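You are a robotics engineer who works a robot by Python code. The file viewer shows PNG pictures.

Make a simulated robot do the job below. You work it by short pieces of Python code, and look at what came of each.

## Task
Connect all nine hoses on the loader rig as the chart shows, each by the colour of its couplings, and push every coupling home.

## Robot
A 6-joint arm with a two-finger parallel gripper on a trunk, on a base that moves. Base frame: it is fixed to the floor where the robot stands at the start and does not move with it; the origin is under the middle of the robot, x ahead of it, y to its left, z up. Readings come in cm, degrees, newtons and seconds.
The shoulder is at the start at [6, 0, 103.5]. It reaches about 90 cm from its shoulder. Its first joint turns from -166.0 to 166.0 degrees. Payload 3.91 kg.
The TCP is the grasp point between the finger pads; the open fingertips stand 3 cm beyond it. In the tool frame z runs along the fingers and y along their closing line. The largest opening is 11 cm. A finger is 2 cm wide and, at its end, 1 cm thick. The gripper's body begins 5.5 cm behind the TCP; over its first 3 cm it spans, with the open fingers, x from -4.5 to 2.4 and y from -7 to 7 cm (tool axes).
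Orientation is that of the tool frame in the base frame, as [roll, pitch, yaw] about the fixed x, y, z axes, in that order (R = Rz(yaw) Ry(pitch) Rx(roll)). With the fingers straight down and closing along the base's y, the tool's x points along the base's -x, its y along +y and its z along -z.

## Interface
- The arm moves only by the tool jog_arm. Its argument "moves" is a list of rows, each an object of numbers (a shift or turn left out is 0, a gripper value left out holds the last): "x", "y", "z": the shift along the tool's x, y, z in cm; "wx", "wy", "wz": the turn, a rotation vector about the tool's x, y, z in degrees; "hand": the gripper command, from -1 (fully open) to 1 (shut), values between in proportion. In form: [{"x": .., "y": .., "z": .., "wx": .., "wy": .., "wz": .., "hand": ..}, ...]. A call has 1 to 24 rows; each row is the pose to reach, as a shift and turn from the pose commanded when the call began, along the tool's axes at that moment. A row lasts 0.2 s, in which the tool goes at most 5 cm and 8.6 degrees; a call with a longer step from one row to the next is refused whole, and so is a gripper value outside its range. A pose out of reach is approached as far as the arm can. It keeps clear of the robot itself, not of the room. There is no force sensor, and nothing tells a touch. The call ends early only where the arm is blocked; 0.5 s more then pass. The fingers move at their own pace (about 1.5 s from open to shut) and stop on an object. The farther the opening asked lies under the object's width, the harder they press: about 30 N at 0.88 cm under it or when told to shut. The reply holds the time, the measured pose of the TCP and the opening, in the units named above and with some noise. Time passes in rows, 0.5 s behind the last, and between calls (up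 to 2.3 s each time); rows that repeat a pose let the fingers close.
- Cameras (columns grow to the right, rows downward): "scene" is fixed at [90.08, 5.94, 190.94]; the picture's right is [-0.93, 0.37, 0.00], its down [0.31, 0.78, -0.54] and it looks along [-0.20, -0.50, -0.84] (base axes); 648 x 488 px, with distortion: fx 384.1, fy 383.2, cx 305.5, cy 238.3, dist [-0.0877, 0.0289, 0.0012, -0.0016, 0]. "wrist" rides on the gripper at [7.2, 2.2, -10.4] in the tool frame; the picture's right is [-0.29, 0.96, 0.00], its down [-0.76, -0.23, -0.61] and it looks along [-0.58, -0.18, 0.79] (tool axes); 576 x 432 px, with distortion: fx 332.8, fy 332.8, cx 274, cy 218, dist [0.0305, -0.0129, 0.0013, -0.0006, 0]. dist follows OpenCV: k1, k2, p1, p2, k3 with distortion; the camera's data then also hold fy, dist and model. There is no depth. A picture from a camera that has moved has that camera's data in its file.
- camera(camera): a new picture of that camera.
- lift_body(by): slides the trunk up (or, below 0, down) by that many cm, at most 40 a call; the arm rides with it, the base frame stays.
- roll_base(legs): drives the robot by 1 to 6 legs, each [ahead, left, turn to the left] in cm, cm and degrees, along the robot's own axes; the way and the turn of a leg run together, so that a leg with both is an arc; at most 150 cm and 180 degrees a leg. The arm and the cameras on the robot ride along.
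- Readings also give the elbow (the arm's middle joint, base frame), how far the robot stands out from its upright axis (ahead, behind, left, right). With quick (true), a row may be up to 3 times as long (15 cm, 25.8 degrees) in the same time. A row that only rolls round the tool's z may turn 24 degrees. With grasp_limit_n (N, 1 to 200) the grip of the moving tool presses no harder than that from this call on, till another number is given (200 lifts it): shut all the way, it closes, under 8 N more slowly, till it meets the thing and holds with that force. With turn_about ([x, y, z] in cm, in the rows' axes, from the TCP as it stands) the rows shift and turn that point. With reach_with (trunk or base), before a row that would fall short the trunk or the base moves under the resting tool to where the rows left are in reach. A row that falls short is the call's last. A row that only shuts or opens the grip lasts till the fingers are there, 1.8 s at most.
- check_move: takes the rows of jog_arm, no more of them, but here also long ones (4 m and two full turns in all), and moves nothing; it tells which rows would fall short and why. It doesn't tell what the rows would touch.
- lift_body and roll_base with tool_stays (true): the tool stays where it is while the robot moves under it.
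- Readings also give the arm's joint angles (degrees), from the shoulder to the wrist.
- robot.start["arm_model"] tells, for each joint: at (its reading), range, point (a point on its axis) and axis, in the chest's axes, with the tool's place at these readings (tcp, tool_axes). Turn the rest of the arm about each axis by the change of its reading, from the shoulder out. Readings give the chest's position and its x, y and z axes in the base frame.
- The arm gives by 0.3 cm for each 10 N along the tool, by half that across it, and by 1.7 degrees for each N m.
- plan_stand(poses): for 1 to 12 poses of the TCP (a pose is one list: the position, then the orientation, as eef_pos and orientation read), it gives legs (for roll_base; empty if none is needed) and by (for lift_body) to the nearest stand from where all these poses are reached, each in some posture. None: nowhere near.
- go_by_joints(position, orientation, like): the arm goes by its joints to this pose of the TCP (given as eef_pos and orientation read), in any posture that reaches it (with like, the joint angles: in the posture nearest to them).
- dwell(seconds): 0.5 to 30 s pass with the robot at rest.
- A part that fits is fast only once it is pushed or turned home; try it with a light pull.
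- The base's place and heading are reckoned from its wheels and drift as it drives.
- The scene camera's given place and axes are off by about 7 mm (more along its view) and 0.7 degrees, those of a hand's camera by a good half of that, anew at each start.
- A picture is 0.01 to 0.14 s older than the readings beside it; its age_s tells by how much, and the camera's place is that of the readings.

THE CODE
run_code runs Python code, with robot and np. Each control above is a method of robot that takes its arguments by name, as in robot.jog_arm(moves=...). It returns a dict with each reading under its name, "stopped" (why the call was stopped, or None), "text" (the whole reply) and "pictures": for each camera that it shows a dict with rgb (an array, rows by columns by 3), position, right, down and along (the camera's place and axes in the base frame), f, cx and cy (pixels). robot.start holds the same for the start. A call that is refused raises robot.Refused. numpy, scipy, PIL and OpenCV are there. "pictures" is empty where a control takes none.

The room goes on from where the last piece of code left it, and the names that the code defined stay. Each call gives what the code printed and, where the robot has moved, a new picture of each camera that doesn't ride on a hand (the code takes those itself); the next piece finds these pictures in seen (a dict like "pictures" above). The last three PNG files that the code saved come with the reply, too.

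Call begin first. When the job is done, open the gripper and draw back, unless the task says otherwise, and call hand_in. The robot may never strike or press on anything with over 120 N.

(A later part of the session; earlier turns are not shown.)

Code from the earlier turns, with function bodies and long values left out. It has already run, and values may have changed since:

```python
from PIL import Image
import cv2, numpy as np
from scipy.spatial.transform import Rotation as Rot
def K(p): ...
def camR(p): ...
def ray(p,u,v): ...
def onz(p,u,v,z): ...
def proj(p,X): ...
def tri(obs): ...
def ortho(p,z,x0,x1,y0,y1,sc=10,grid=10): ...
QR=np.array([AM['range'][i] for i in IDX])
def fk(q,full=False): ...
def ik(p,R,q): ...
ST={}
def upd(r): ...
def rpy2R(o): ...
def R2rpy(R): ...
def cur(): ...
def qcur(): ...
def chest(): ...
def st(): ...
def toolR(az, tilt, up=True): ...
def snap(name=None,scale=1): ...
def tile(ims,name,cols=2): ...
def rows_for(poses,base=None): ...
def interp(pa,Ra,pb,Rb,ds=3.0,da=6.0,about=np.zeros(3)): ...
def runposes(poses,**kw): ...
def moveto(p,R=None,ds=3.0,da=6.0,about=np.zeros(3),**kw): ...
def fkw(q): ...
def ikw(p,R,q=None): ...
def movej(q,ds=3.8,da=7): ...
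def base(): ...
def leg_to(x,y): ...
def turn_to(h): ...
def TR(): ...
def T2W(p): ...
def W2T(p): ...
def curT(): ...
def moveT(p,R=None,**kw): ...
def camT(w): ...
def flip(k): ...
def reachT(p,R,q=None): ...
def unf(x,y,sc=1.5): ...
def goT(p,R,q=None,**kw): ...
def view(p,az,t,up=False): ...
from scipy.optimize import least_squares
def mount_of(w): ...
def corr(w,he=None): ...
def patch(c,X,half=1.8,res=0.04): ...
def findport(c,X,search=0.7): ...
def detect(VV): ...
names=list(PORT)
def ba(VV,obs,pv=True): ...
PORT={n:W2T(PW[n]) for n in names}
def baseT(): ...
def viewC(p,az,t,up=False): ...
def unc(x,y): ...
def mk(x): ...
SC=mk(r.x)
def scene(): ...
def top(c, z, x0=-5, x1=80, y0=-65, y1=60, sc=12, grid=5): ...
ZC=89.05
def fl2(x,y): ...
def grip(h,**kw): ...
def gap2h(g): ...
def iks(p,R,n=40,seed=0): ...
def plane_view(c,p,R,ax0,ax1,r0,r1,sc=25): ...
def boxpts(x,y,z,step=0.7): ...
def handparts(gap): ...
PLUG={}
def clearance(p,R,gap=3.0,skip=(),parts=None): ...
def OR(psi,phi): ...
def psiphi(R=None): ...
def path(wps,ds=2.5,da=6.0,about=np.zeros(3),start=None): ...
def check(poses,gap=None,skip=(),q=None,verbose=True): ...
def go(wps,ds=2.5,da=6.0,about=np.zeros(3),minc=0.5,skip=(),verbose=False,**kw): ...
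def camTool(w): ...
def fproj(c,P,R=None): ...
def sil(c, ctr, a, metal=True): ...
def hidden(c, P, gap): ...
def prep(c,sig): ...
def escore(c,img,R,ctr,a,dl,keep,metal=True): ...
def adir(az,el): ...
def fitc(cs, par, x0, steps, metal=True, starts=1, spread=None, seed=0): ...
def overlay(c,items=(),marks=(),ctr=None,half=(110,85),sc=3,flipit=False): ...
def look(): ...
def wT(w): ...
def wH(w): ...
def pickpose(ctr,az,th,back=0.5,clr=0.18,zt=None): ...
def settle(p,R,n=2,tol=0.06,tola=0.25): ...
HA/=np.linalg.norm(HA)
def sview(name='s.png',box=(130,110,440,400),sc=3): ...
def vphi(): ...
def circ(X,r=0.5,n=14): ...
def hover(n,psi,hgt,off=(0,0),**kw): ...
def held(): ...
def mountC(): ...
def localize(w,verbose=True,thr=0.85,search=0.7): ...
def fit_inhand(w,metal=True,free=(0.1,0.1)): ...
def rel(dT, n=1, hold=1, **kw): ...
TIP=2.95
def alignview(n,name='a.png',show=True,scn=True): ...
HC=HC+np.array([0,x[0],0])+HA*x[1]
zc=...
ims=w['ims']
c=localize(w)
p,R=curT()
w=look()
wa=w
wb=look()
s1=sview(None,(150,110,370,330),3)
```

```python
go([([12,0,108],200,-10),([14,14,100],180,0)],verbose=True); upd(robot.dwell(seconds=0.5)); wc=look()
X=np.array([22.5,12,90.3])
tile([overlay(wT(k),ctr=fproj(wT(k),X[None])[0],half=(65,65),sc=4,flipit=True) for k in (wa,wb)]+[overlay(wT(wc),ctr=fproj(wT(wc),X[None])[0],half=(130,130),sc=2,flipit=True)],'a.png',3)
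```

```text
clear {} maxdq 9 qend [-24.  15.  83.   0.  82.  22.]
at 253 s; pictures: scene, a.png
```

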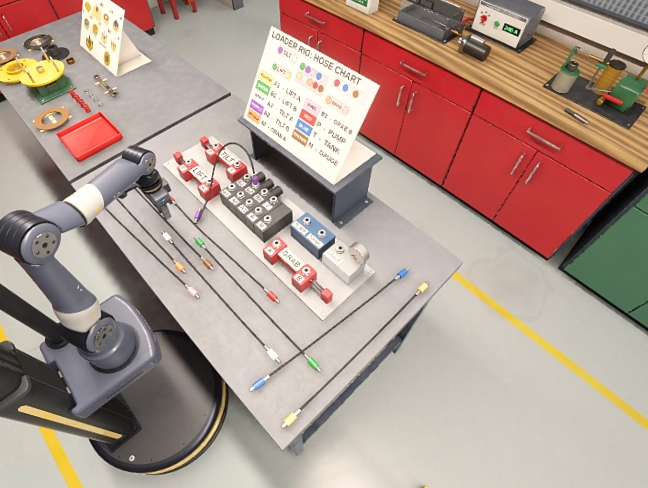

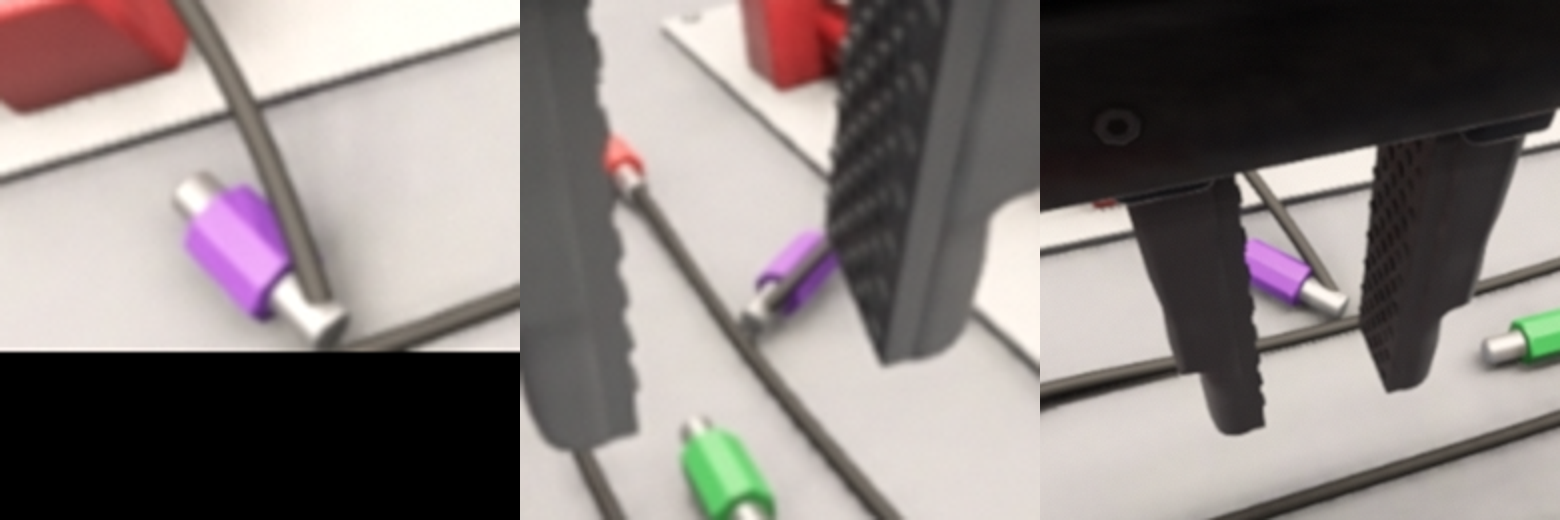

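```python
def cmask(rgb,col):
    hsv=cv2.cvtColor(rgb,cv2.COLOR_RGB2HSV).astype(int); H,S,Vv=hsv[...,0]*2,hsv[...,1],hsv[...,2]
    return dict(purple=(H>262)&(H<310)&(S>70),green=(H>95)&(H<160)&(S>70),blue=(H>195)&(H<235)&(S>90),yellow=(H>42)&(H<65)&(S>60),
      red=((H>345)|(H<10))&(S>110),orange=(H>20)&(H<42)&(S>80),brown=(H>12)&(H<36)&(S>90),pink=((H>320)|(H<5))&(S>25)&(Vv>150),white=(S<30)&(Vv>225))[col]&(Vv>45)
par2=lambda x:(np.array([x[0],x[1],x[3]]),adir(x[2],x[4]))
cs=[wT(k) for k in (wa,wc)]
a_=onz(cs[0],*unf(980-864,588),ZC); b_=onz(cs[0],*unf(1030-864,637),ZC); print(a_,b_)
az0=np.degrees(np.arctan2(*(a_-b_)[1::-1])); m=(a_+b_)/2
x,sc=fitc(cs,par2,[m[0],m[1],az0,ZC,0],[.2,.2,3,.1,2],metal=False,starts=3); print(x,sc)
ctr,a=par2(x)
ca=cs[0]
# hose points: scene pixels against the hose's line in the wrist view
hw=np.array([unf(u-864,v) for u,v in [(1025,625),(1000,555),(975,505),(940,455),(900,400),(868,355)]])
hs=np.array([(150+(u+.5)/3-.5,110+(v+.5)/3-.5) for u,v in [(140,335),(160,298),(173,265),(185,225),(192,180),(203,135),(222,106),(250,98),(285,120),(305,160),(312,190)]])
def dense(P,n=20): return np.vstack([np.linspace(a,b,n) for a,b in zip(P,P[1:])])
for u in hw:
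    best=min((tri([(ca,*u),(SC,*v)]) for v in dense(hs[:8],8)),key=lambda t:t[1][0]); print(best)
tile([overlay(c,[(ctr,a)],half=(60,60),flipit=True) for c in cs],'a.png')
```

```text
[25.29 14.5  89.05] [21.07 10.75 89.05]
[23.43 12.97 39.34 88.84 -3.29] 5.638971279828977
(array([21.87, 11.09, 89.33]), [0.09, 0.09])
(array([25.92, 12.28, 91.4 ]), [0.01, 0.01])
(array([29.24, 13.76, 93.12]), [0.13, 0.13])
(array([32.4 , 15.42, 95.32]), [0.02, 0.02])
(array([34.98, 16.64, 98.84]), [0.06, 0.06])
(array([ 37.48,  17.92, 101.24]), [0.09, 0.09])
at 253 s; pictures: a.png
```

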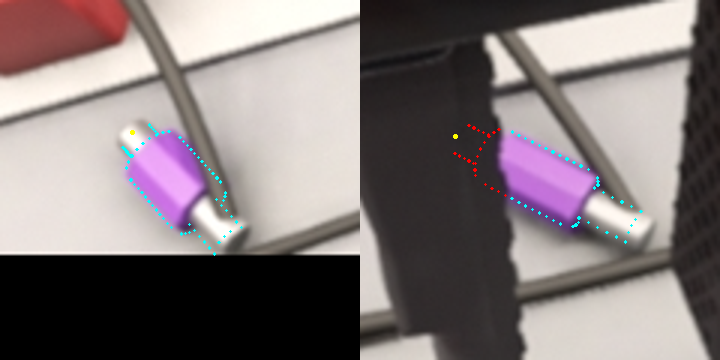

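```python
grip(gap2h(1.6))
go([([17,12,101],110,0),([24.5,14,97],42,0)],verbose=True); upd(robot.dwell(seconds=0.5)); w=look(); c=wT(w)
x,sc=fitc([c]+cs[:1],lambda x:(np.array([x[0],x[1],89.0]),adir(x[2],0)),[23.3,12.8,41],[.2,.2,3],metal=False,starts=3); print(x,sc)
ctr,a=np.array([x[0],x[1],89.0]),adir(x[2],0)
overlay(c,[(ctr,a)],half=(120,100)).save('a.png')
```

```text
clear {} maxdq 6 qend [-20.  31.  67.   0.  82. 156.]
[23.35 12.83 40.76] 5.561488007123653
at 259 s; pictures: scene, a.png
```

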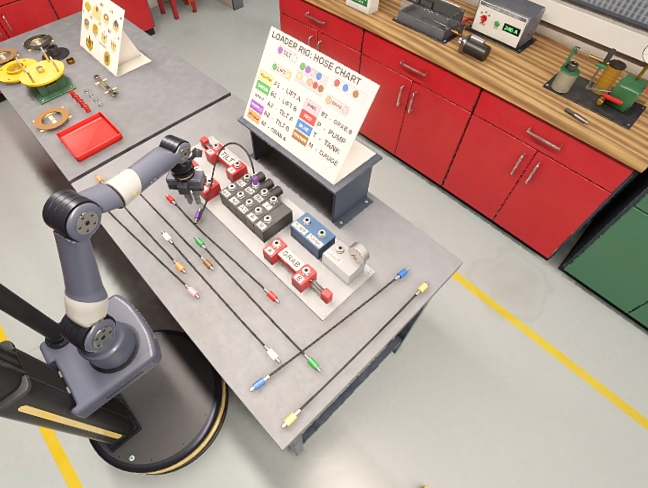

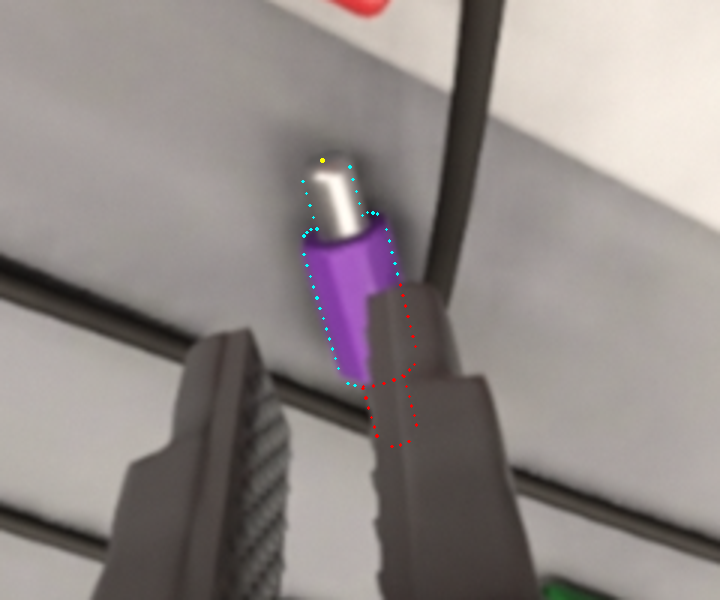

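```python
az=x[2]; grip(gap2h(1.5))
p=ctr+2.62*a+0.08*adir(az+90,0); p[2]=91.5
go([(p+[0,0,2],az,0)],ds=1.5,minc=0); go([(p,az,0)],ds=0.5,minc=-0.1,verbose=True); upd(robot.dwell(seconds=0.5)); i1=overlay(wT(look()),[(ctr,a)],half=(100,90),sc=2)
grip(1); st(); w=look(); i2=overlay(wT(w),[(ctr,a)],half=(100,90),sc=2)
fer=np.array([-5.92,0,2.5]); f0=ctr-3.3*a
go([(f0+[0,0,2.5],az,0),([21.5,14,91.6],110,0)],about=fer,ds=1.5,minc=-0.2,verbose=True); upd(robot.dwell(seconds=0.5)); st()
i3=Image.fromarray(look()['rgb'])
tile([i1,i2,i3,sview(None,(150,110,290,250),3)],'a.png',4)
```

```text
clear {'fing': (0.11, 'plate')} maxdq 1 qend [-20.  35.  70.   0.  74. 157.]
t 263.4 pos [104.04, -77.94, 91.61] rpy [-179.9, -0.1, -114.1] gap 0.84 q [-19.8  35.6  69.7   0.1  74.6 156.9] stop None
clear {'fing': (0.9, 'plate')} maxdq 5 qend [-28.  29.  76.   0.  76.  96.]
t 267.2 pos [111.56, -80.14, 94.06] rpy [180.0, 0.3, -45.3] gap 0.84 q [-28.2  29.1  75.3  -0.3  75.6  96.8] stop None
at 267 s; pictures: scene
```

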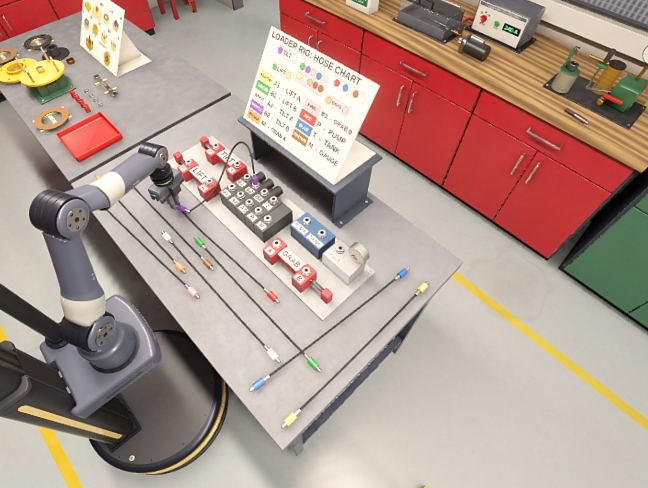

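```python
go([([22,15,99],125,0),([22.5,31,99],110,0),([21.5,33.5,93],100,0),([21.5,33.5,89.15],100,0)],about=fer,ds=1.5,minc=0.1,verbose=True); upd(robot.dwell(seconds=0.5)); st()
i3=Image.fromarray(look()['rgb'])
tile([i3,sview(None,(130,110,290,250),4)],'a.png',2)
```

```text
clear {'fing': (0.4, 'table')} maxdq 4 qend [-45.  49.  46.   0.  84. 123.]
t 274.0 pos [118.75, -98.28, 91.67] rpy [179.9, -0.3, -55.5] gap 0.84 q [-44.9  49.3  46.6   0.   83.8 123.4] stop None
at 274 s; pictures: scene, a.png
```

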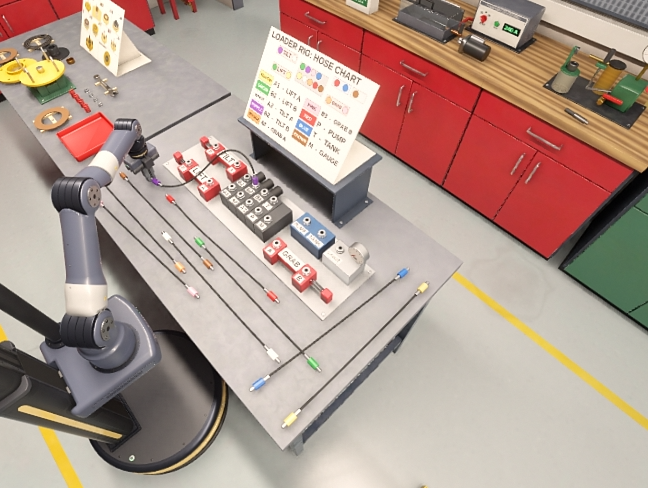

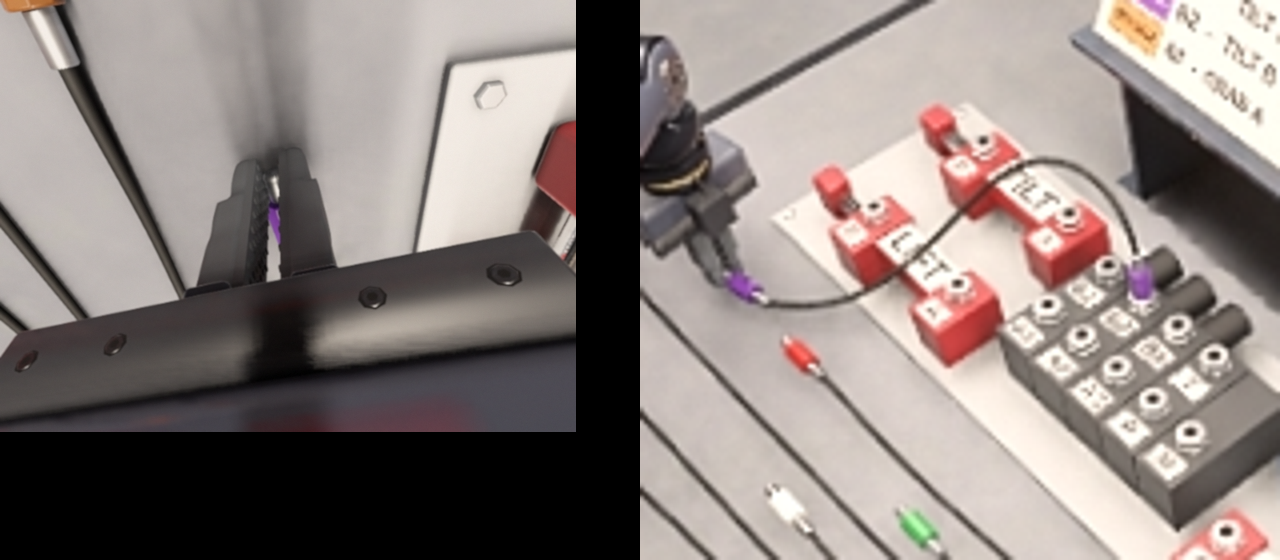

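```python
def zc_at(Y): return 89.0+0.0017*Y
def locate(guess,az,z=None,starts=4,spread=4,w=None,step=(.25,.25,3)):
    w=w or look(); c=wT(w); z=zc_at(guess[1]) if z is None else z
    x,sc=fitc([c],lambda x:(np.array([x[0],x[1],z]),adir(x[2],0)),[guess[0],guess[1],az],step,metal=False,starts=starts,spread=spread)
    ctr=np.array([x[0],x[1],z]); print('located',ctr,round(x[2],1),'score',round(sc,2))
    return ctr,x[2],overlay(c,[(ctr,adir(x[2],0))],half=(130,105),sc=2),w
def prepick(guess,az,th=40,via=(),gap=2.6,hgt=4.5,**kw):
    if abs(ST['finger_gap']-gap)>0.1: grip(gap2h(gap))
    p=pickpose([guess[0],guess[1],zc_at(guess[1])],az,th)[0]
    go(list(via)+[(p+[0,0,hgt+5],az,th),(p+[0,0,hgt],az,th)],verbose=True,**kw); upd(robot.dwell(seconds=0.5))
    return locate(guess,az)
rel([0,0,-0.08]); grip(gap2h(2.2))
p,R=curT(); go([(p+[0,0,8],None,None)],ds=1.5,minc=0)
ctr,az,im,w=prepick([21,36.7],100)
tile([im,Image.fromarray(w['rgb']),sview(None,(130,110,290,250),3)],'a.png',3)
```

```text
clear {} maxdq 6 qend [-28.  38.  67.  42.  68.  93.]
located [20.71 36.7  89.06] 106.2 score 6.11
at 280 s; pictures: scene, a.png
```

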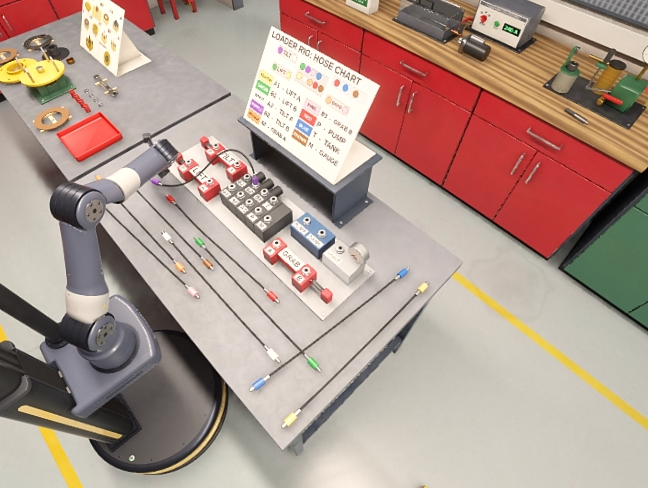

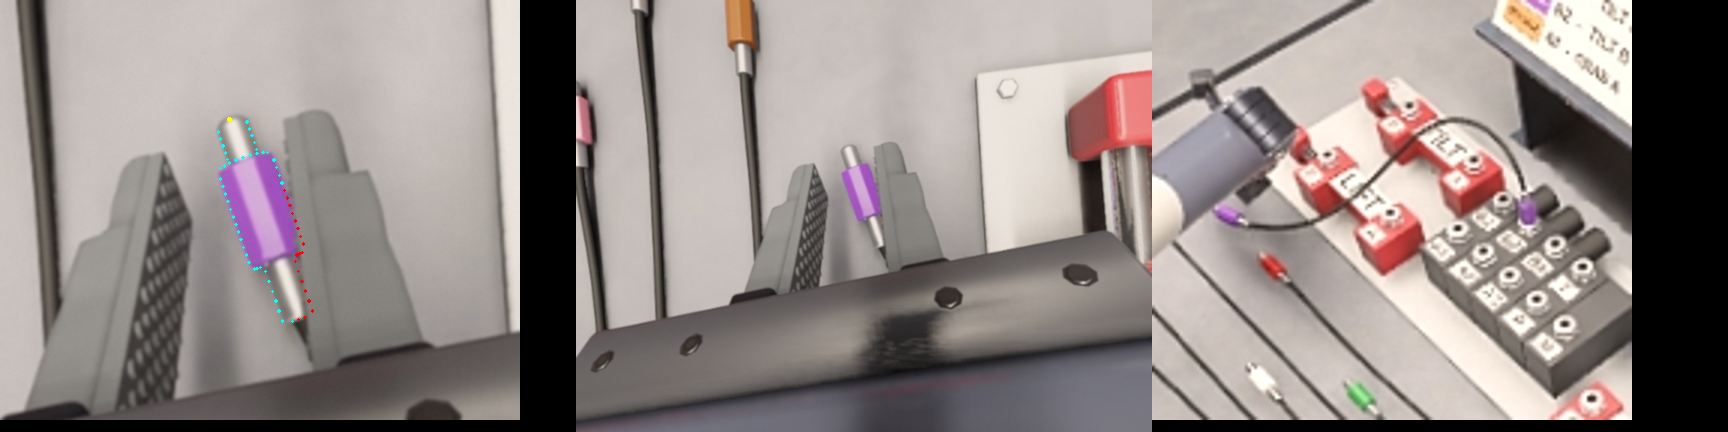

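```python
def twoview(ctr,az,w1,dpsi=-35,phi=15,hgt=6.5):
    R=OR(az+dpsi,phi); p=ctr-R[:,2]*hgt+R[:,0]*2.0
    go([(p,az+dpsi,phi)],verbose=True); upd(robot.dwell(seconds=0.5)); w2=look(); cs=[wT(w1),wT(w2)]
    x,sc=fitc(cs,par2,[ctr[0],ctr[1],az,ctr[2],0],[.12,.12,2,.12,3],metal=False,starts=3,spread=3); print('two views',x,round(sc,2))
    return x,[overlay(c,[par2(x)],half=(70,70),sc=3) for c in cs]
def pick(ctr,az,th=40,el=0,gap=2.4,back=0.5,minc=-0.05,lift=3,clr=0.16,refit=True):
    global HC,HA
    if abs(ST['finger_gap']-gap)>0.1: grip(gap2h(gap))
    p=pickpose(ctr,az,th,back,clr)[0]; up=np.array([0,0,1.5])
    go([(p+up,az,th)],ds=1.5,minc=minc); upd(robot.dwell(seconds=0.5))
    if refit:
        c2,az2,_,_=locate(ctr,az,z=ctr[2],starts=1,step=(.1,.1,1.5))
        if np.linalg.norm(c2-ctr)>0.6 or abs(az2-az)>8: raise RuntimeError('coupling moved or bad fit')
        ctr,az=c2,az2; p=pickpose(ctr,az,th,back,clr)[0]
    go([(p,az,th)],ds=0.5,minc=minc,verbose=True); upd(robot.dwell(seconds=0.5))
    w=look(); c=wT(w); mp,mR=mountC(); Rc=camR(c)@mR.T; pc=c['position']-Rc@mp
    pr,Rr=curT(); print('at pick',pr-p,pc-p)
    grip(1); upd(robot.dwell(seconds=0.5)); pr2,Rr2=curT(); pg=(pr+pc+pr2)/3
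    Rg=Rot.from_matrix([Rr,Rc,Rr2]).mean().as_matrix()
    HC=Rg.T@(ctr-pg); HC[1]=0; HA=Rg.T@adir(az,el); HA[1]=0; HA/=np.linalg.norm(HA)
    rel([0,0,lift],3,2); w=look(); x,sc=fit_inhand(w,True); HC=HC+HA*x[1]
    print('gap',ST['finger_gap'],'inhand',x,round(sc,2),'HC',HC,'vphi',round(vphi(),1))
    return overlay(wH(w),[(HC,HA)],half=(70,85),sc=3),w
x,ims=twoview(ctr,az,w)
tile(ims,'a.png',3)
```

```text
clear {} maxdq 8 qend [-40.  38.  59.   9.  70. 145.]
Traceback (most recent call last):
  File "code26", line 57, in fitc
    cand=[x+steps*rg.uniform(-1,1,len(x))*(spread or 4) for i in range(starts*25)]; fv=[f(y) for y in cand]; x0s+=[cand[i] for i in np.argsort(fv)[:3]]
                                                                                        ~^^^
  File "code26", line 54, in <lambda>
    f=lambda y:-sum(escore(c,im,R,*par(y),dl,kp,metal) for c,im,R,kp in zip(cs,ims,Rs,keeps))/len(cs)
                ~~~^^^^^^^^^^^^^^^^^^^^^^^^^^^^^^^^^^^^^^^^^^^^^^^^^^^^^^^^^^^^^^^^^^^^^^^^^^
  File "code26", line 54, in <genexpr>
    f=lambda y:-sum(escore(c,im,R,*par(y),dl,kp,metal) for c,im,R,kp in zip(cs,ims,Rs,keeps))/len(cs)
                    ~~~~~~^^^^^^^^^^^^^^^^^^^^^^^^^^^^
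  File "code26", line 46, in escore
    return np.sum((Wt*np.sqrt(d+1))[keep])/np.sum(Wt[keep])
                  ~~~~~~~~~~~~~~~~~^^^^^^
IndexError: boolean index did not match indexed array along axis 0; size of axis is 42 but size of corresponding boolean axis is 39
at 282 s; pictures: scene
```

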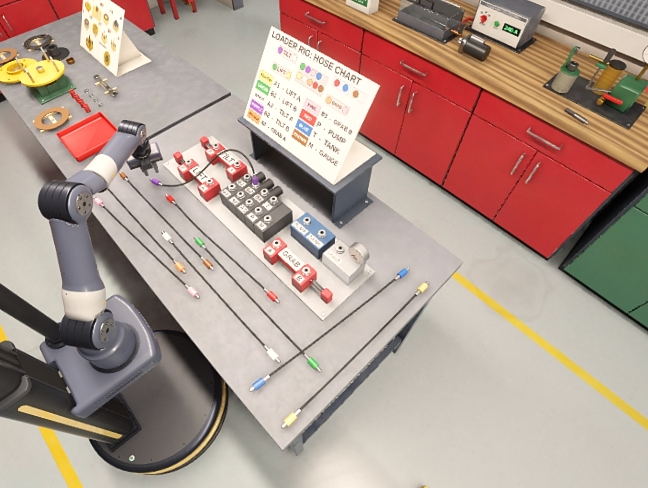

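```python
def sil(c,ctr,a,metal=True):
    o=c['position']; v=o-ctr; s0=v@a; e1=v-s0*a; D=np.linalg.norm(e1); e1=e1/D; e2=np.cross(a,e1)
    P=[];N=[];Wt=[]
    def side(r,s1,s2,n,wt):
        cs=min(r/D,0.99); sn=np.sqrt(1-cs*cs); t=np.linspace(s1,s2,n)[:,None]
        for sg in(1,-1):
            nn=cs*e1+sg*sn*e2; P.append(ctr+a*t+r*nn);N.append(np.tile(nn,(n,1)));Wt.append(np.full(n,wt))
    def cap(r,sv,sg,angs,wt,far):
        nn=np.cos(angs)[:,None]*e1*(-1 if far else 1)+np.sin(angs)[:,None]*e2
        P.append(ctr+a*sv+r*nn);N.append(np.tile(a*sg,(len(angs),1)));Wt.append(np.full(len(angs),wt))
    side(0.82,-1.3,1.3,12,1.)
    for sg in(1,-1):
        vis=(s0*sg>1.5)
        angs=np.radians([-70,-62,-54,-46,46,54,62,70]) if vis else np.radians(np.linspace(-60,60,8))
        cap(0.81,1.47*sg,sg,angs,1.,vis)
    if metal:
        ext=min(abs(s0)/D*0.85,1.2)
        side(0.45,1.7+(ext if s0<0 else 0)*.6,2.65,5,0.5); side(0.45,-3.2,-1.7-(ext if s0>0 else 0)*.6,6,0.5)
        cap(0.45,-3.3,-1,np.radians([-25,0,25]),0.7,False)
    return np.vstack(P),np.vstack(N),np.concatenate(Wt)
w2=look(); cs=[wT(w),wT(w2)]
x,sc=fitc(cs,par2,[ctr[0],ctr[1],az,ctr[2],0],[.12,.12,2,.12,3],metal=False,starts=3,spread=3); print('two views',x,round(sc,2))
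tile([overlay(c,[par2(x)],half=(70,70),sc=3) for c in cs],'a.png')
```

```text
two views [ 20.77  36.65 106.69  89.34  -2.15] 6.02
at 282 s; pictures: a.png
```

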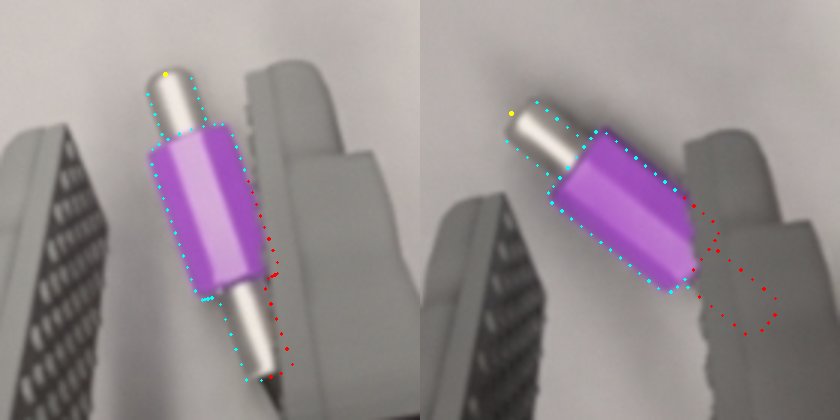

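```python
ctr=np.array([20.72,36.7,89.1]); az=106.3
p=pickpose(ctr,az,40)[0]; go([(p+[0,0,5],az,40)])
im,w=pick(ctr,az)
def fit_inhand3(w,metal=True):
    c=wH(w); th=np.arctan2(HA[2],HA[0])
    def par(x):
        a=np.array([np.cos(th+np.radians(x[2])),0,np.sin(th+np.radians(x[2]))]); n=np.array([-a[2],0,a[0]])
        return HC+a*x[1]+n*x[0],a
    x,sc=fitc([c],par,[0,0,0],[.15,.1,3],metal=metal); return x,sc
print(fit_inhand3(w),fit_inhand3(w,False))
tile([im,sview(None,(130,110,290,250),3)],'a.png')
```

```text
located [20.7  36.73 89.1 ] 106.0 score 6.26
clear {'fing': (0.21, 'table'), 'body': (0.85, 'LIFT')} maxdq 0 qend [-28.  43.  68.  43.  68.  84.]
at pick [ 0.01 -0.16 -0.13] [-0.05  0.13 -0.16]
gap 1.59 inhand [-0.01 -0.17] 5.3 HC [-0.16  0.    2.71] vphi -50.0
(array([  0.81,  -0.1 , -23.54]), np.float64(5.150924174681954)) (array([ 0.08,  0.02, -1.95]), np.float64(6.122939484460013))
at 291 s; pictures: scene, a.png
```

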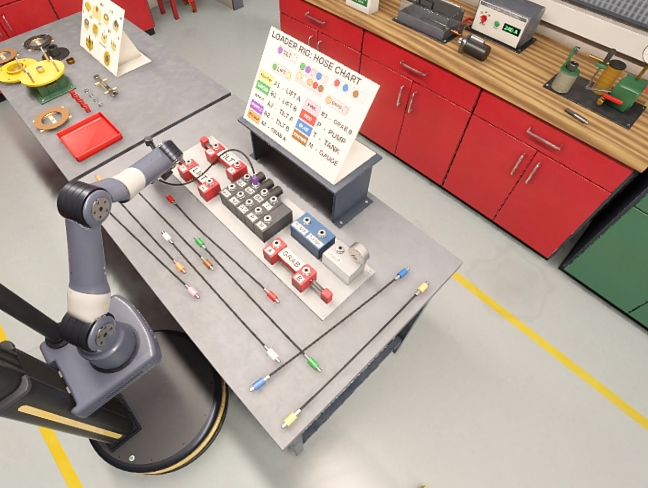

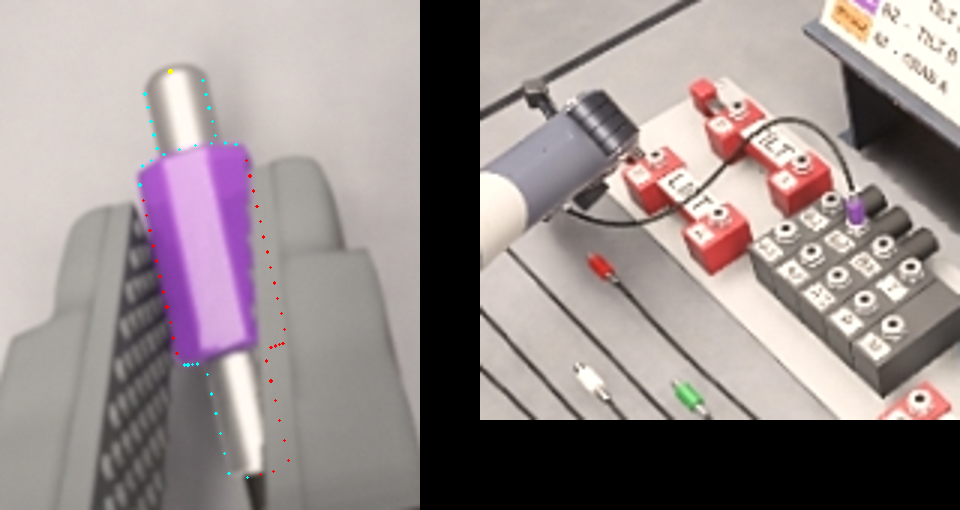

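```python
go([([24,35,103],110,10),([34,34,106],125,-50),([44,31,104],160,-50)],about=HC,verbose=True); upd(robot.dwell(seconds=1)); st()
w=look(); print(fit_inhand3(w,False)); tile([sview(None,(150,100,330,250),4),overlay(wH(w),[(HC,HA)],ctr=(288,150),half=(200,150),sc=2,flipit=True)],'a.png')
```

```text
IK problem at 7 23 [ 25.74  35.01 106.25] [-38.75  56.53   8.24  -0.94 115.37 103.77]
clear {} maxdq 19 qend [-39.  58.  19. -42.  75.  58.]
IK problem at 7 23 [ 25.74  35.01 106.25] [-38.75  56.53   8.24  -0.94 115.37 103.77]
clear {} maxdq 19 qend [-39.  58.  19. -42.  75.  58.]
Traceback (most recent call last):
  File "code50", line 2, in <module>
    go([([24,35,103],110,10),([34,34,106],125,-50),([44,31,104],160,-50)],about=HC,verbose=True); upd(robot.dwell(seconds=1)); st()
    ~~^^^^^^^^^^^^^^^^^^^^^^^^^^^^^^^^^^^^^^^^^^^^^^^^^^^^^^^^^^^^^^^^^^^^^^^^^^^^^^^^^^^^^^^^^^
  File "code25", line 63, in go
    check(poses,skip=skip); raise RuntimeError('path refused')
                            ^^^^^^^^^^^^^^^^^^^^^^^^^^^^^^^^^^
RuntimeError: path refused
at 291 s; pictures: none, as the robot has not moved
```

```python
def margin(poses,zc,q=None):
    sav=ST['chest position']; ST['chest position']=[sav[0],sav[1],zc]
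    try:
        q=qcur(); m=99
        for i,(p,R) in enumerate([curT()]+poses):
            q2,ok=ikw(T2W(p),TR()@R,q)
            if not ok or (i>0 and np.abs(q2-q).max()>28): return -99
            q=q2; m=min(m,(q-QR[:,0]).min(),(QR[:,1]-q).min(),(q[4]-8)*0.8 ,(q[2]-8)*0.7)
        return m
    finally: ST['chest position']=sav
def trunk_for(poses,need=6):
    z0=chest()[0][2]; m0=margin(poses,z0)
    if m0>=need: return
    zs=np.arange(84,114.1,3); ms=np.array([margin(poses,z) for z in zs]); i=int(np.argmax(np.minimum(ms,14)-0.05*np.abs(zs-z0)))
    print('trunk',round(z0,1),round(m0,1),'->',zs[i],round(ms[i],1))
    if ms[i]>m0+1 and ms[i]>2: upd(robot.lift_body(by=float(zs[i]-z0),tool_stays=True))
def go(wps,ds=2.5,da=6.0,about=np.zeros(3),minc=0.5,skip=(),verbose=False,auto=True,**kw):
    poses=path(wps,ds,da,about)
    if auto and len(poses)>5: trunk_for(poses); poses=path(wps,ds,da,about)
    ok,c=check(poses,skip=skip,verbose=verbose)
    if not ok or c<minc:
        if not verbose: check(poses,skip=skip)
        raise RuntimeError('path refused')
    return runposes([(T2W(p),TR()@R) for p,R in poses],**kw)
go([([22,32,101],115,0),([28,31,105],140,-50),([44,30.5,103],165,-50)],about=HC,verbose=True); upd(robot.dwell(seconds=1)); st()
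w=look(); print(fit_inhand3(w,False)); tile([sview(None,(150,100,330,250),4),overlay(wH(w),[(HC,HA)],ctr=(288,150),half=(200,150),sc=2,flipit=True)],'a.png')
```

```text
clear {} maxdq 7 qend [-38.  53.  29. -41.  66.  57.]
t 297.2 pos [96.11, -99.92, 104.65] rpy [180.0, 50.3, 9.5] gap 1.59 q [-38.3  53.   30.3 -41.2  66.4  58.4] stop None
(array([-0.  , -0.01, -0.25]), np.float64(5.49278051512582))
at 297 s; pictures: scene, a.png
```

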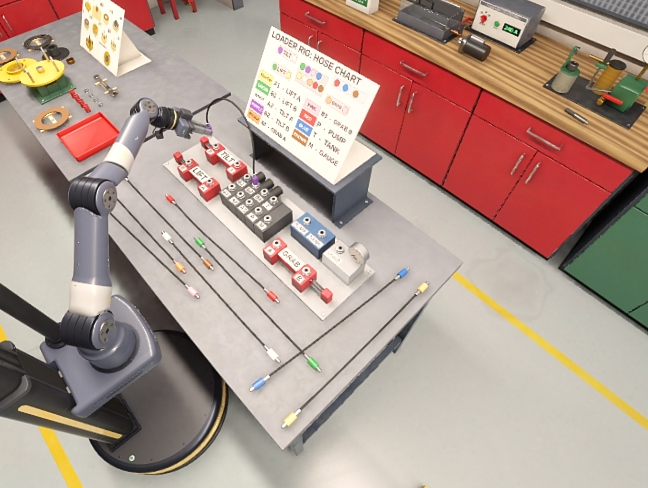

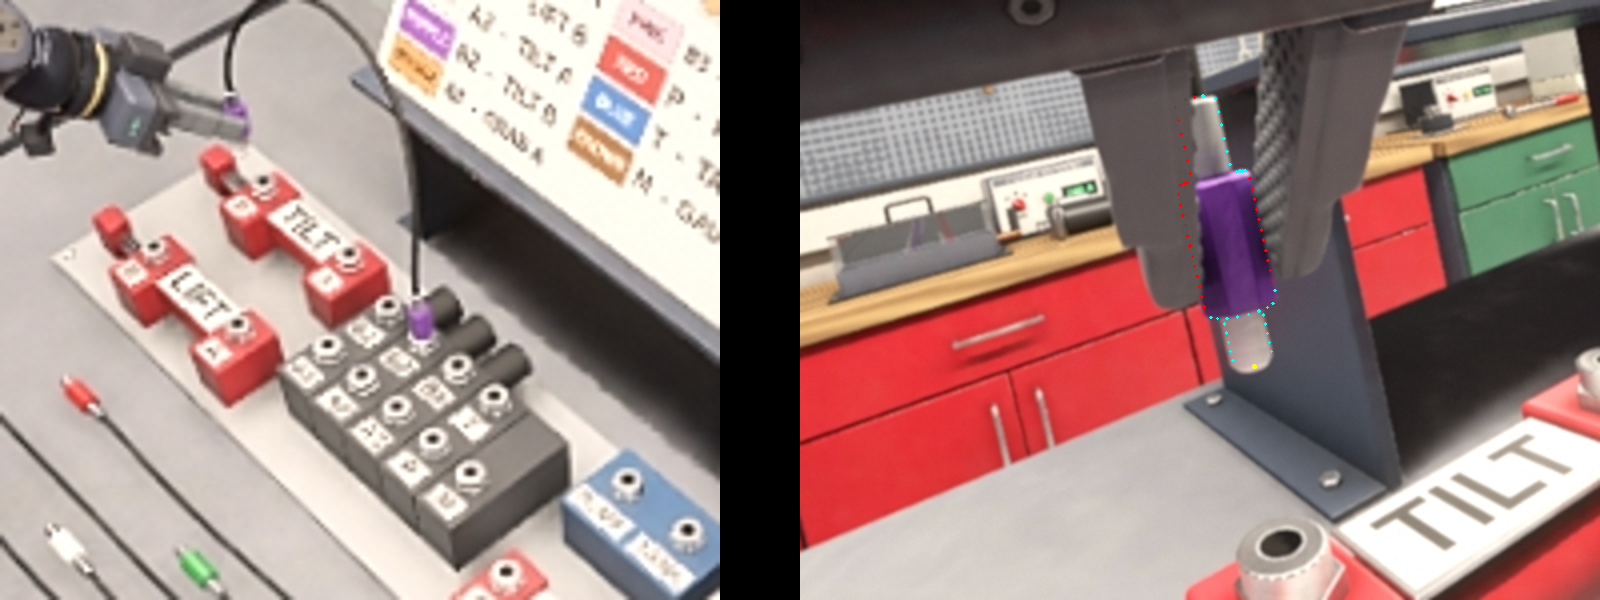

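```python
def tipest(n,verbose=False):
    w=look(); c=localize(w,verbose=verbose) if True else None
    ct=c['tcp']+c['R']@HC; a=c['R']@HA; e=ct+TIP*a-PORT[n]
    h=held(); er=h[0]+TIP*h[1]-PORT[n]
    return e,er,c,w
def tipimg(n,c,sc=2):
    ct=c['tcp']+c['R']@HC; a=c['R']@HA
    return overlay(c,[(ct,a)],[circ(PORT[n])],ctr=fproj(c,np.array([(ct+PORT[n])/2]))[0],half=(60,90),sc=sc,flipit=True)
def localize(w,verbose=True,thr=0.85,search=0.7):
    c=wT(w); ob=[]
    for m in names:
        if m in PLUG: continue
        f=findport(c,PORT[m],search)
        if f and f[1]>thr and not hidden(c,circ(PORT[m],0.6,6),w.get('gap',3)).any(): ob.append((m,f[0]))
    R0=camR(c)
    def mk(x):
        o=dict(c); o['position']=c['position']+x[:3]; R=Rot.from_rotvec(np.radians(x[3:])).as_matrix()@R0; o['right'],o['down'],o['along']=R.T; return o
    x=np.zeros(6)
    if ob:
        P=np.array([PORT[m] for m,_ in ob]); U=np.array([u for _,u in ob])
        r=least_squares(lambda x:np.r_[((fproj(mk(x),P)-U)/0.4).ravel(),x[:3]/[.15,.15,.08],x[3:]/0.15],np.zeros(6),loss='soft_l1'); x=r.x
    if verbose: print('loc',[m for m,_ in ob],x[:3],end=' ')
    o=mk(x); mp,mR=mountC(); o['R']=camR(o)@mR.T; o['tcp']=o['position']-o['R']@mp; o['nob']=len(ob); o['dx']=x
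    return o
def relpath(ds_,hold=2):
    R=curT()[1]; rows=[dict(zip('xyz',map(float,R.T@np.array(d,float)))) for d in ds_]; rows+=[rows[-1]]*hold
    r=upd(robot.jog_arm(moves=rows))
    if r['stopped']: print('STOPPED',r['stopped'])
INS={}
def enter(n,psi,bias=-0.05,tries=3,approach=True,**kw):
    f=adir(psi+180,0); l=adir(psi+270,0); Z=np.array([0,0,1.]); ims=[]
    if approach: go([(PORT[n]+[0,0,TIP+0.9],psi,vphi())],about=HC,ds=1.5,verbose=True,**kw); upd(robot.dwell(seconds=0.5))
    e,er,c,w=tipest(n,True); print('hover',e,er); ims.append(tipimg(n,c))
    if c['nob']==0: e=(e+er)/2
    rel(-e+bias*f+0.45*Z,2,2); e,er,c,w=tipest(n,True); print('low',e,er)
    if c['nob']==0: e=(e+er)/2*[.5,.5,1]
    d=(-e+bias*f)*[.8,.8,1]; relpath([d*[1,1,0],d*[1,1,0],d*[1,1,.5],d,d-0.2*Z,d-0.4*Z]); INS['cmd']=-0.4
    for t in range(tries+1):
        e,er,c,w=tipest(n,True); z=e[2] if c['nob']>1 else (e[2]+er[2])/2; print('try',t,e,er)
        if z<-0.2: ims.append(tipimg(n,c)); INS['z']=z; return True,ims
        if t==tries: break
        A=0.22+0.12*t; B=0.1+0.05*t; up=0.22*Z
        ts=np.linspace(0,1,19)[1:]
        relpath([up]+[up+np.sin(np.pi*u)**.6*(A*np.sin(6*np.pi*u)*f+B*np.cos(6*np.pi*u)*l) for u in ts[:-1]]+[up,0*Z])
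    ims.append(tipimg(n,c)); return False,ims
def push(n,col,deep=-2.3,pull=0.35):
    ims=[]; f=curT()[1][:,2]*[1,1,0]; f/=np.linalg.norm(f)
    rel([0,0,deep-INS['cmd']],8,3); INS['cmd']=deep
    e,er,c,w=tipest(n); z1=(e[2]+er[2])/2; print('pushed',e,er,'gap',ST['finger_gap'],'slip',fit_inhand(w,False)[0]); ims.append(tipimg(n,c))
    if z1>-1.27:
        print('NOT DEEP'); rel([0,0,z1-0.1-deep],3,2); INS['cmd']=z1-0.1; return False,ims
    rel([0,0,-1.42+pull-deep],5,3); e,er,c,w=tipest(n); z2=(e[2]+er[2])/2; print('pulled',e,er); ims.append(tipimg(n,c))
    rel([0,0,-pull],2,2); INS['cmd']=-1.42
    ok=z2<-1.27 and z2-z1<0.2
    if ok: PLUG[n]=col
    else: print('NOT LATCHED?')
    return ok,ims
ok,ims=enter('TB',165)
if ok: ok,i2=push('TB','purple'); ims+=i2
print(ok); tile(ims,'a.png',4)
```

```text
clear {} maxdq 1 qend [-37.  55.  33. -42.  62.  61.]
loc ['TB'] [ 0.   -0.03  0.01] hover [-0.18  0.05  1.15] [-0.15 -0.01  1.17]
loc [] [0. 0. 0.] low [ 0.17 -0.01  0.3 ] [0.17 0.04 0.43]
loc [] [0. 0. 0.] try 0 [ 0.1   0.03 -0.08] [ 0.06  0.08 -0.11]
loc [] [0. 0. 0.] try 1 [-0.19 -0.05 -0.26] [-0.26 -0.02 -0.24]
pushed [-0.27 -0.02 -1.4 ] [-0.09  0.04 -1.27] gap 1.59 slip [-0.04  0.  ]
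pulled [-0.2   0.07 -1.39] [-0.25  0.05 -1.36]
True
at 311 s; pictures: scene, a.png
```

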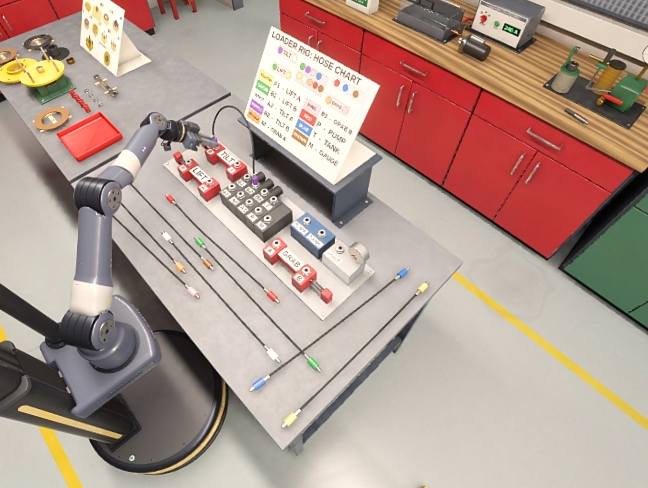

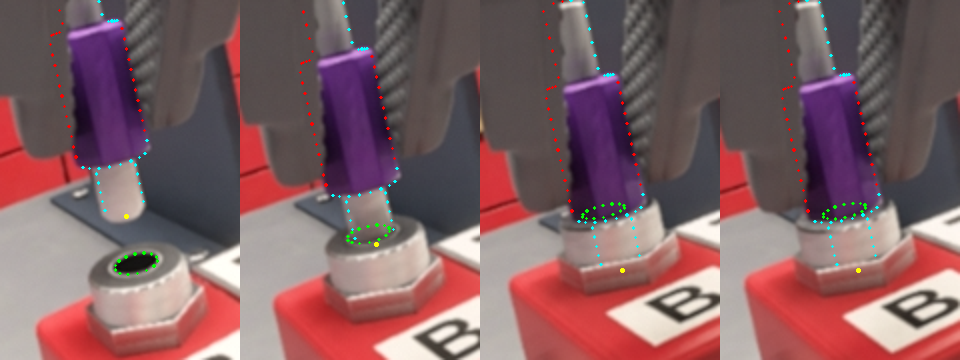

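```python
def zc_at(Y): return 88.93
def seatimg(n,sc=4):
    w=look(); c=wT(w); return overlay(c,ctr=fproj(c,PORT[n][None]+[0,0,0.5])[0],half=(45,50),sc=sc,flipit=True)
def release(n,gap=2.6):
    grip(gap2h(gap)); return seatimg(n)
def backoff(d=4.5,then=(),**kw):
    p,R=curT(); go([(p-d*R[:,2],None,None)],ds=1.2,minc=-0.1,auto=False)
    if then: go(list(then),verbose=True,**kw); upd(robot.dwell(seconds=0.5))
im=release('TB'); backoff(then=[([22,24,112],180,-40),([12,5,113],180,-40)])
w=look(); tile([im,sview(None,(150,90,330,240),3),Image.fromarray(flip(w))],'a.png',3)
```

```text
clear {} maxdq 6 qend [-17. -14.  96. -12.  59.  18.]
at 318 s; pictures: scene, a.png
```

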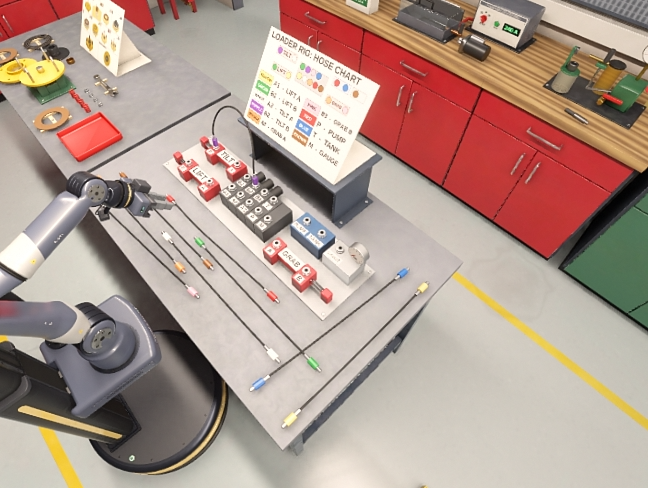

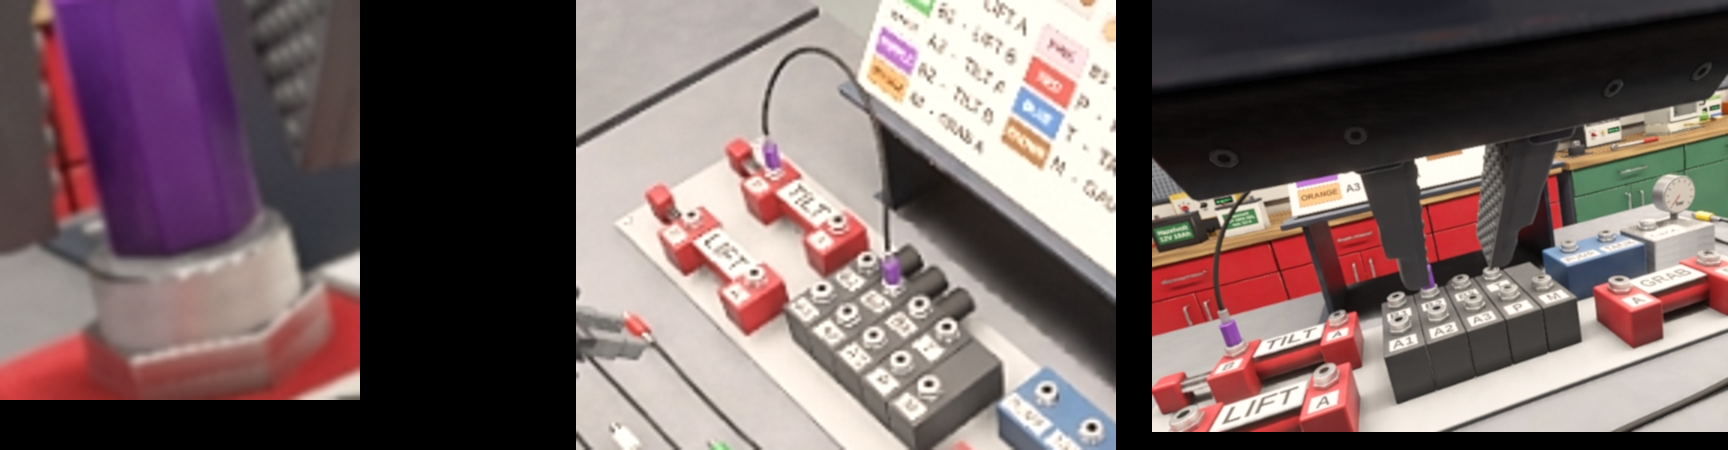

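```python
go([([12,-20,108],200,0),([12,-42,99],200,10)],verbose=True); upd(robot.dwell(seconds=0.5))
w=look(); c=wT(w)
tile([Image.fromarray(flip(w)),overlay(c,ctr=fproj(c,np.array([[17,-45.6,88.7]]))[0],half=(70,54),sc=4,flipit=True)],'a.png')
```

```text
clear {} maxdq 10 qend [ 44.  40.  50.  -9.  94. -67.]
at 324 s; pictures: scene, a.png
```

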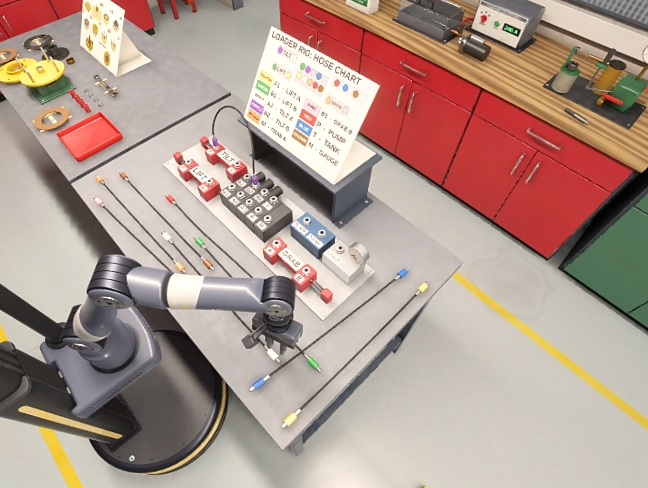

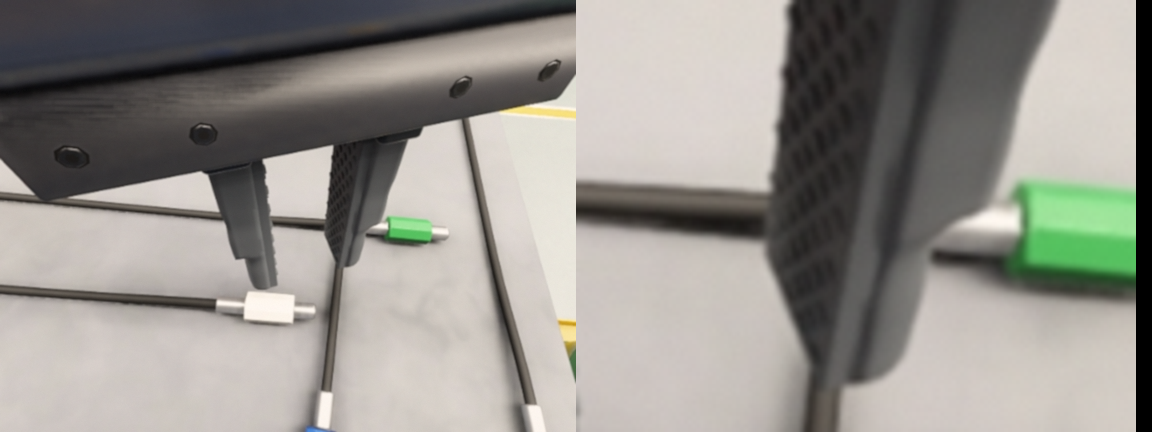

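```python
go([([14,-44.5,95.5],200,10)]); upd(robot.dwell(seconds=0.5))
w=look(); c=wT(w)
tile([Image.fromarray(flip(w)),overlay(c,ctr=fproj(c,np.array([[17,-45.6,88.7]]))[0],half=(70,54),sc=4,flipit=True)],'a.png')
```

```text
at 326 s; pictures: scene, a.png
```

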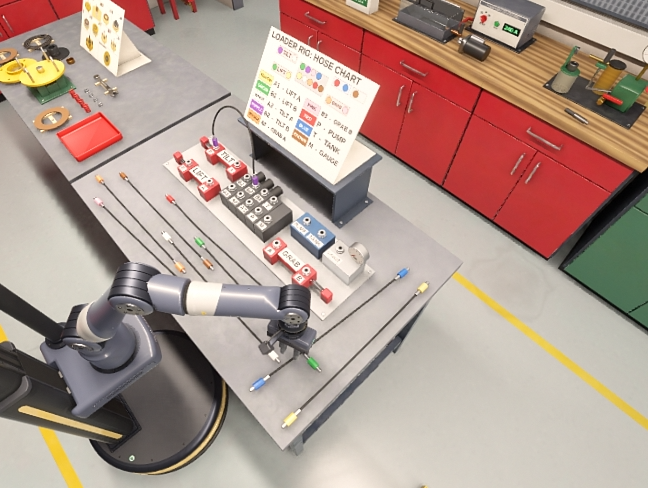

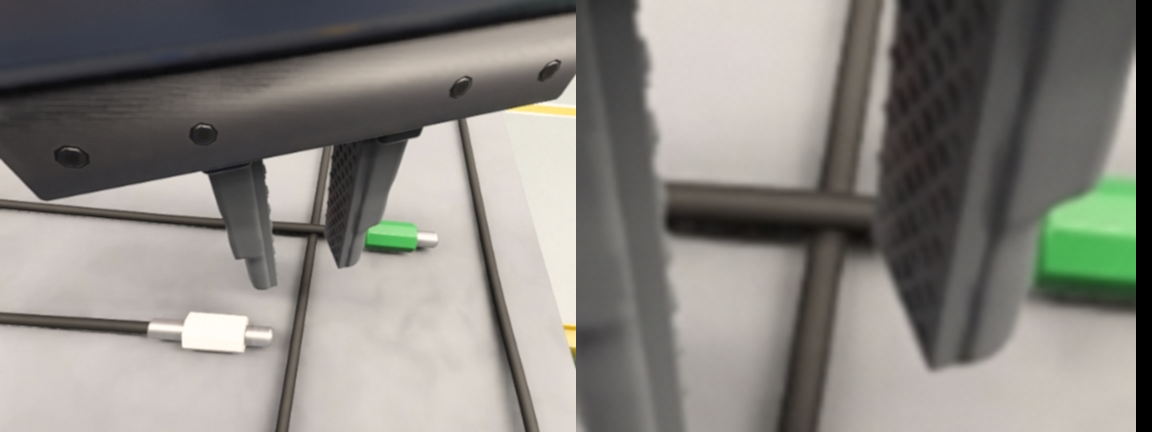

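```python
go([([14,-44.5,101],230,10)])
ctr,az,im,w=prepick([16.9,-49.8],270)
im2,w=pick(ctr,az,clr=0.3)
tile([im,im2],'a.png')
```

```text
clear {} maxdq 6 qend [  39.   38.   67.  -38.   53. -113.]
located [ 17.04 -49.99  88.93] 269.0 score 5.94
located [ 16.95 -49.94  88.93] 268.8 score 5.99
clear {'fing': (0.18, 'table')} maxdq 1 qend [  39.   41.   69.  -41.   49. -107.]
at pick [-0.16  0.11  0.36] [-0.13  0.13  0.29]
gap 1.59 inhand [-0.04  0.11] 4.65 HC [-0.27  0.    3.39] vphi -49.8
at 336 s; pictures: scene, a.png
```

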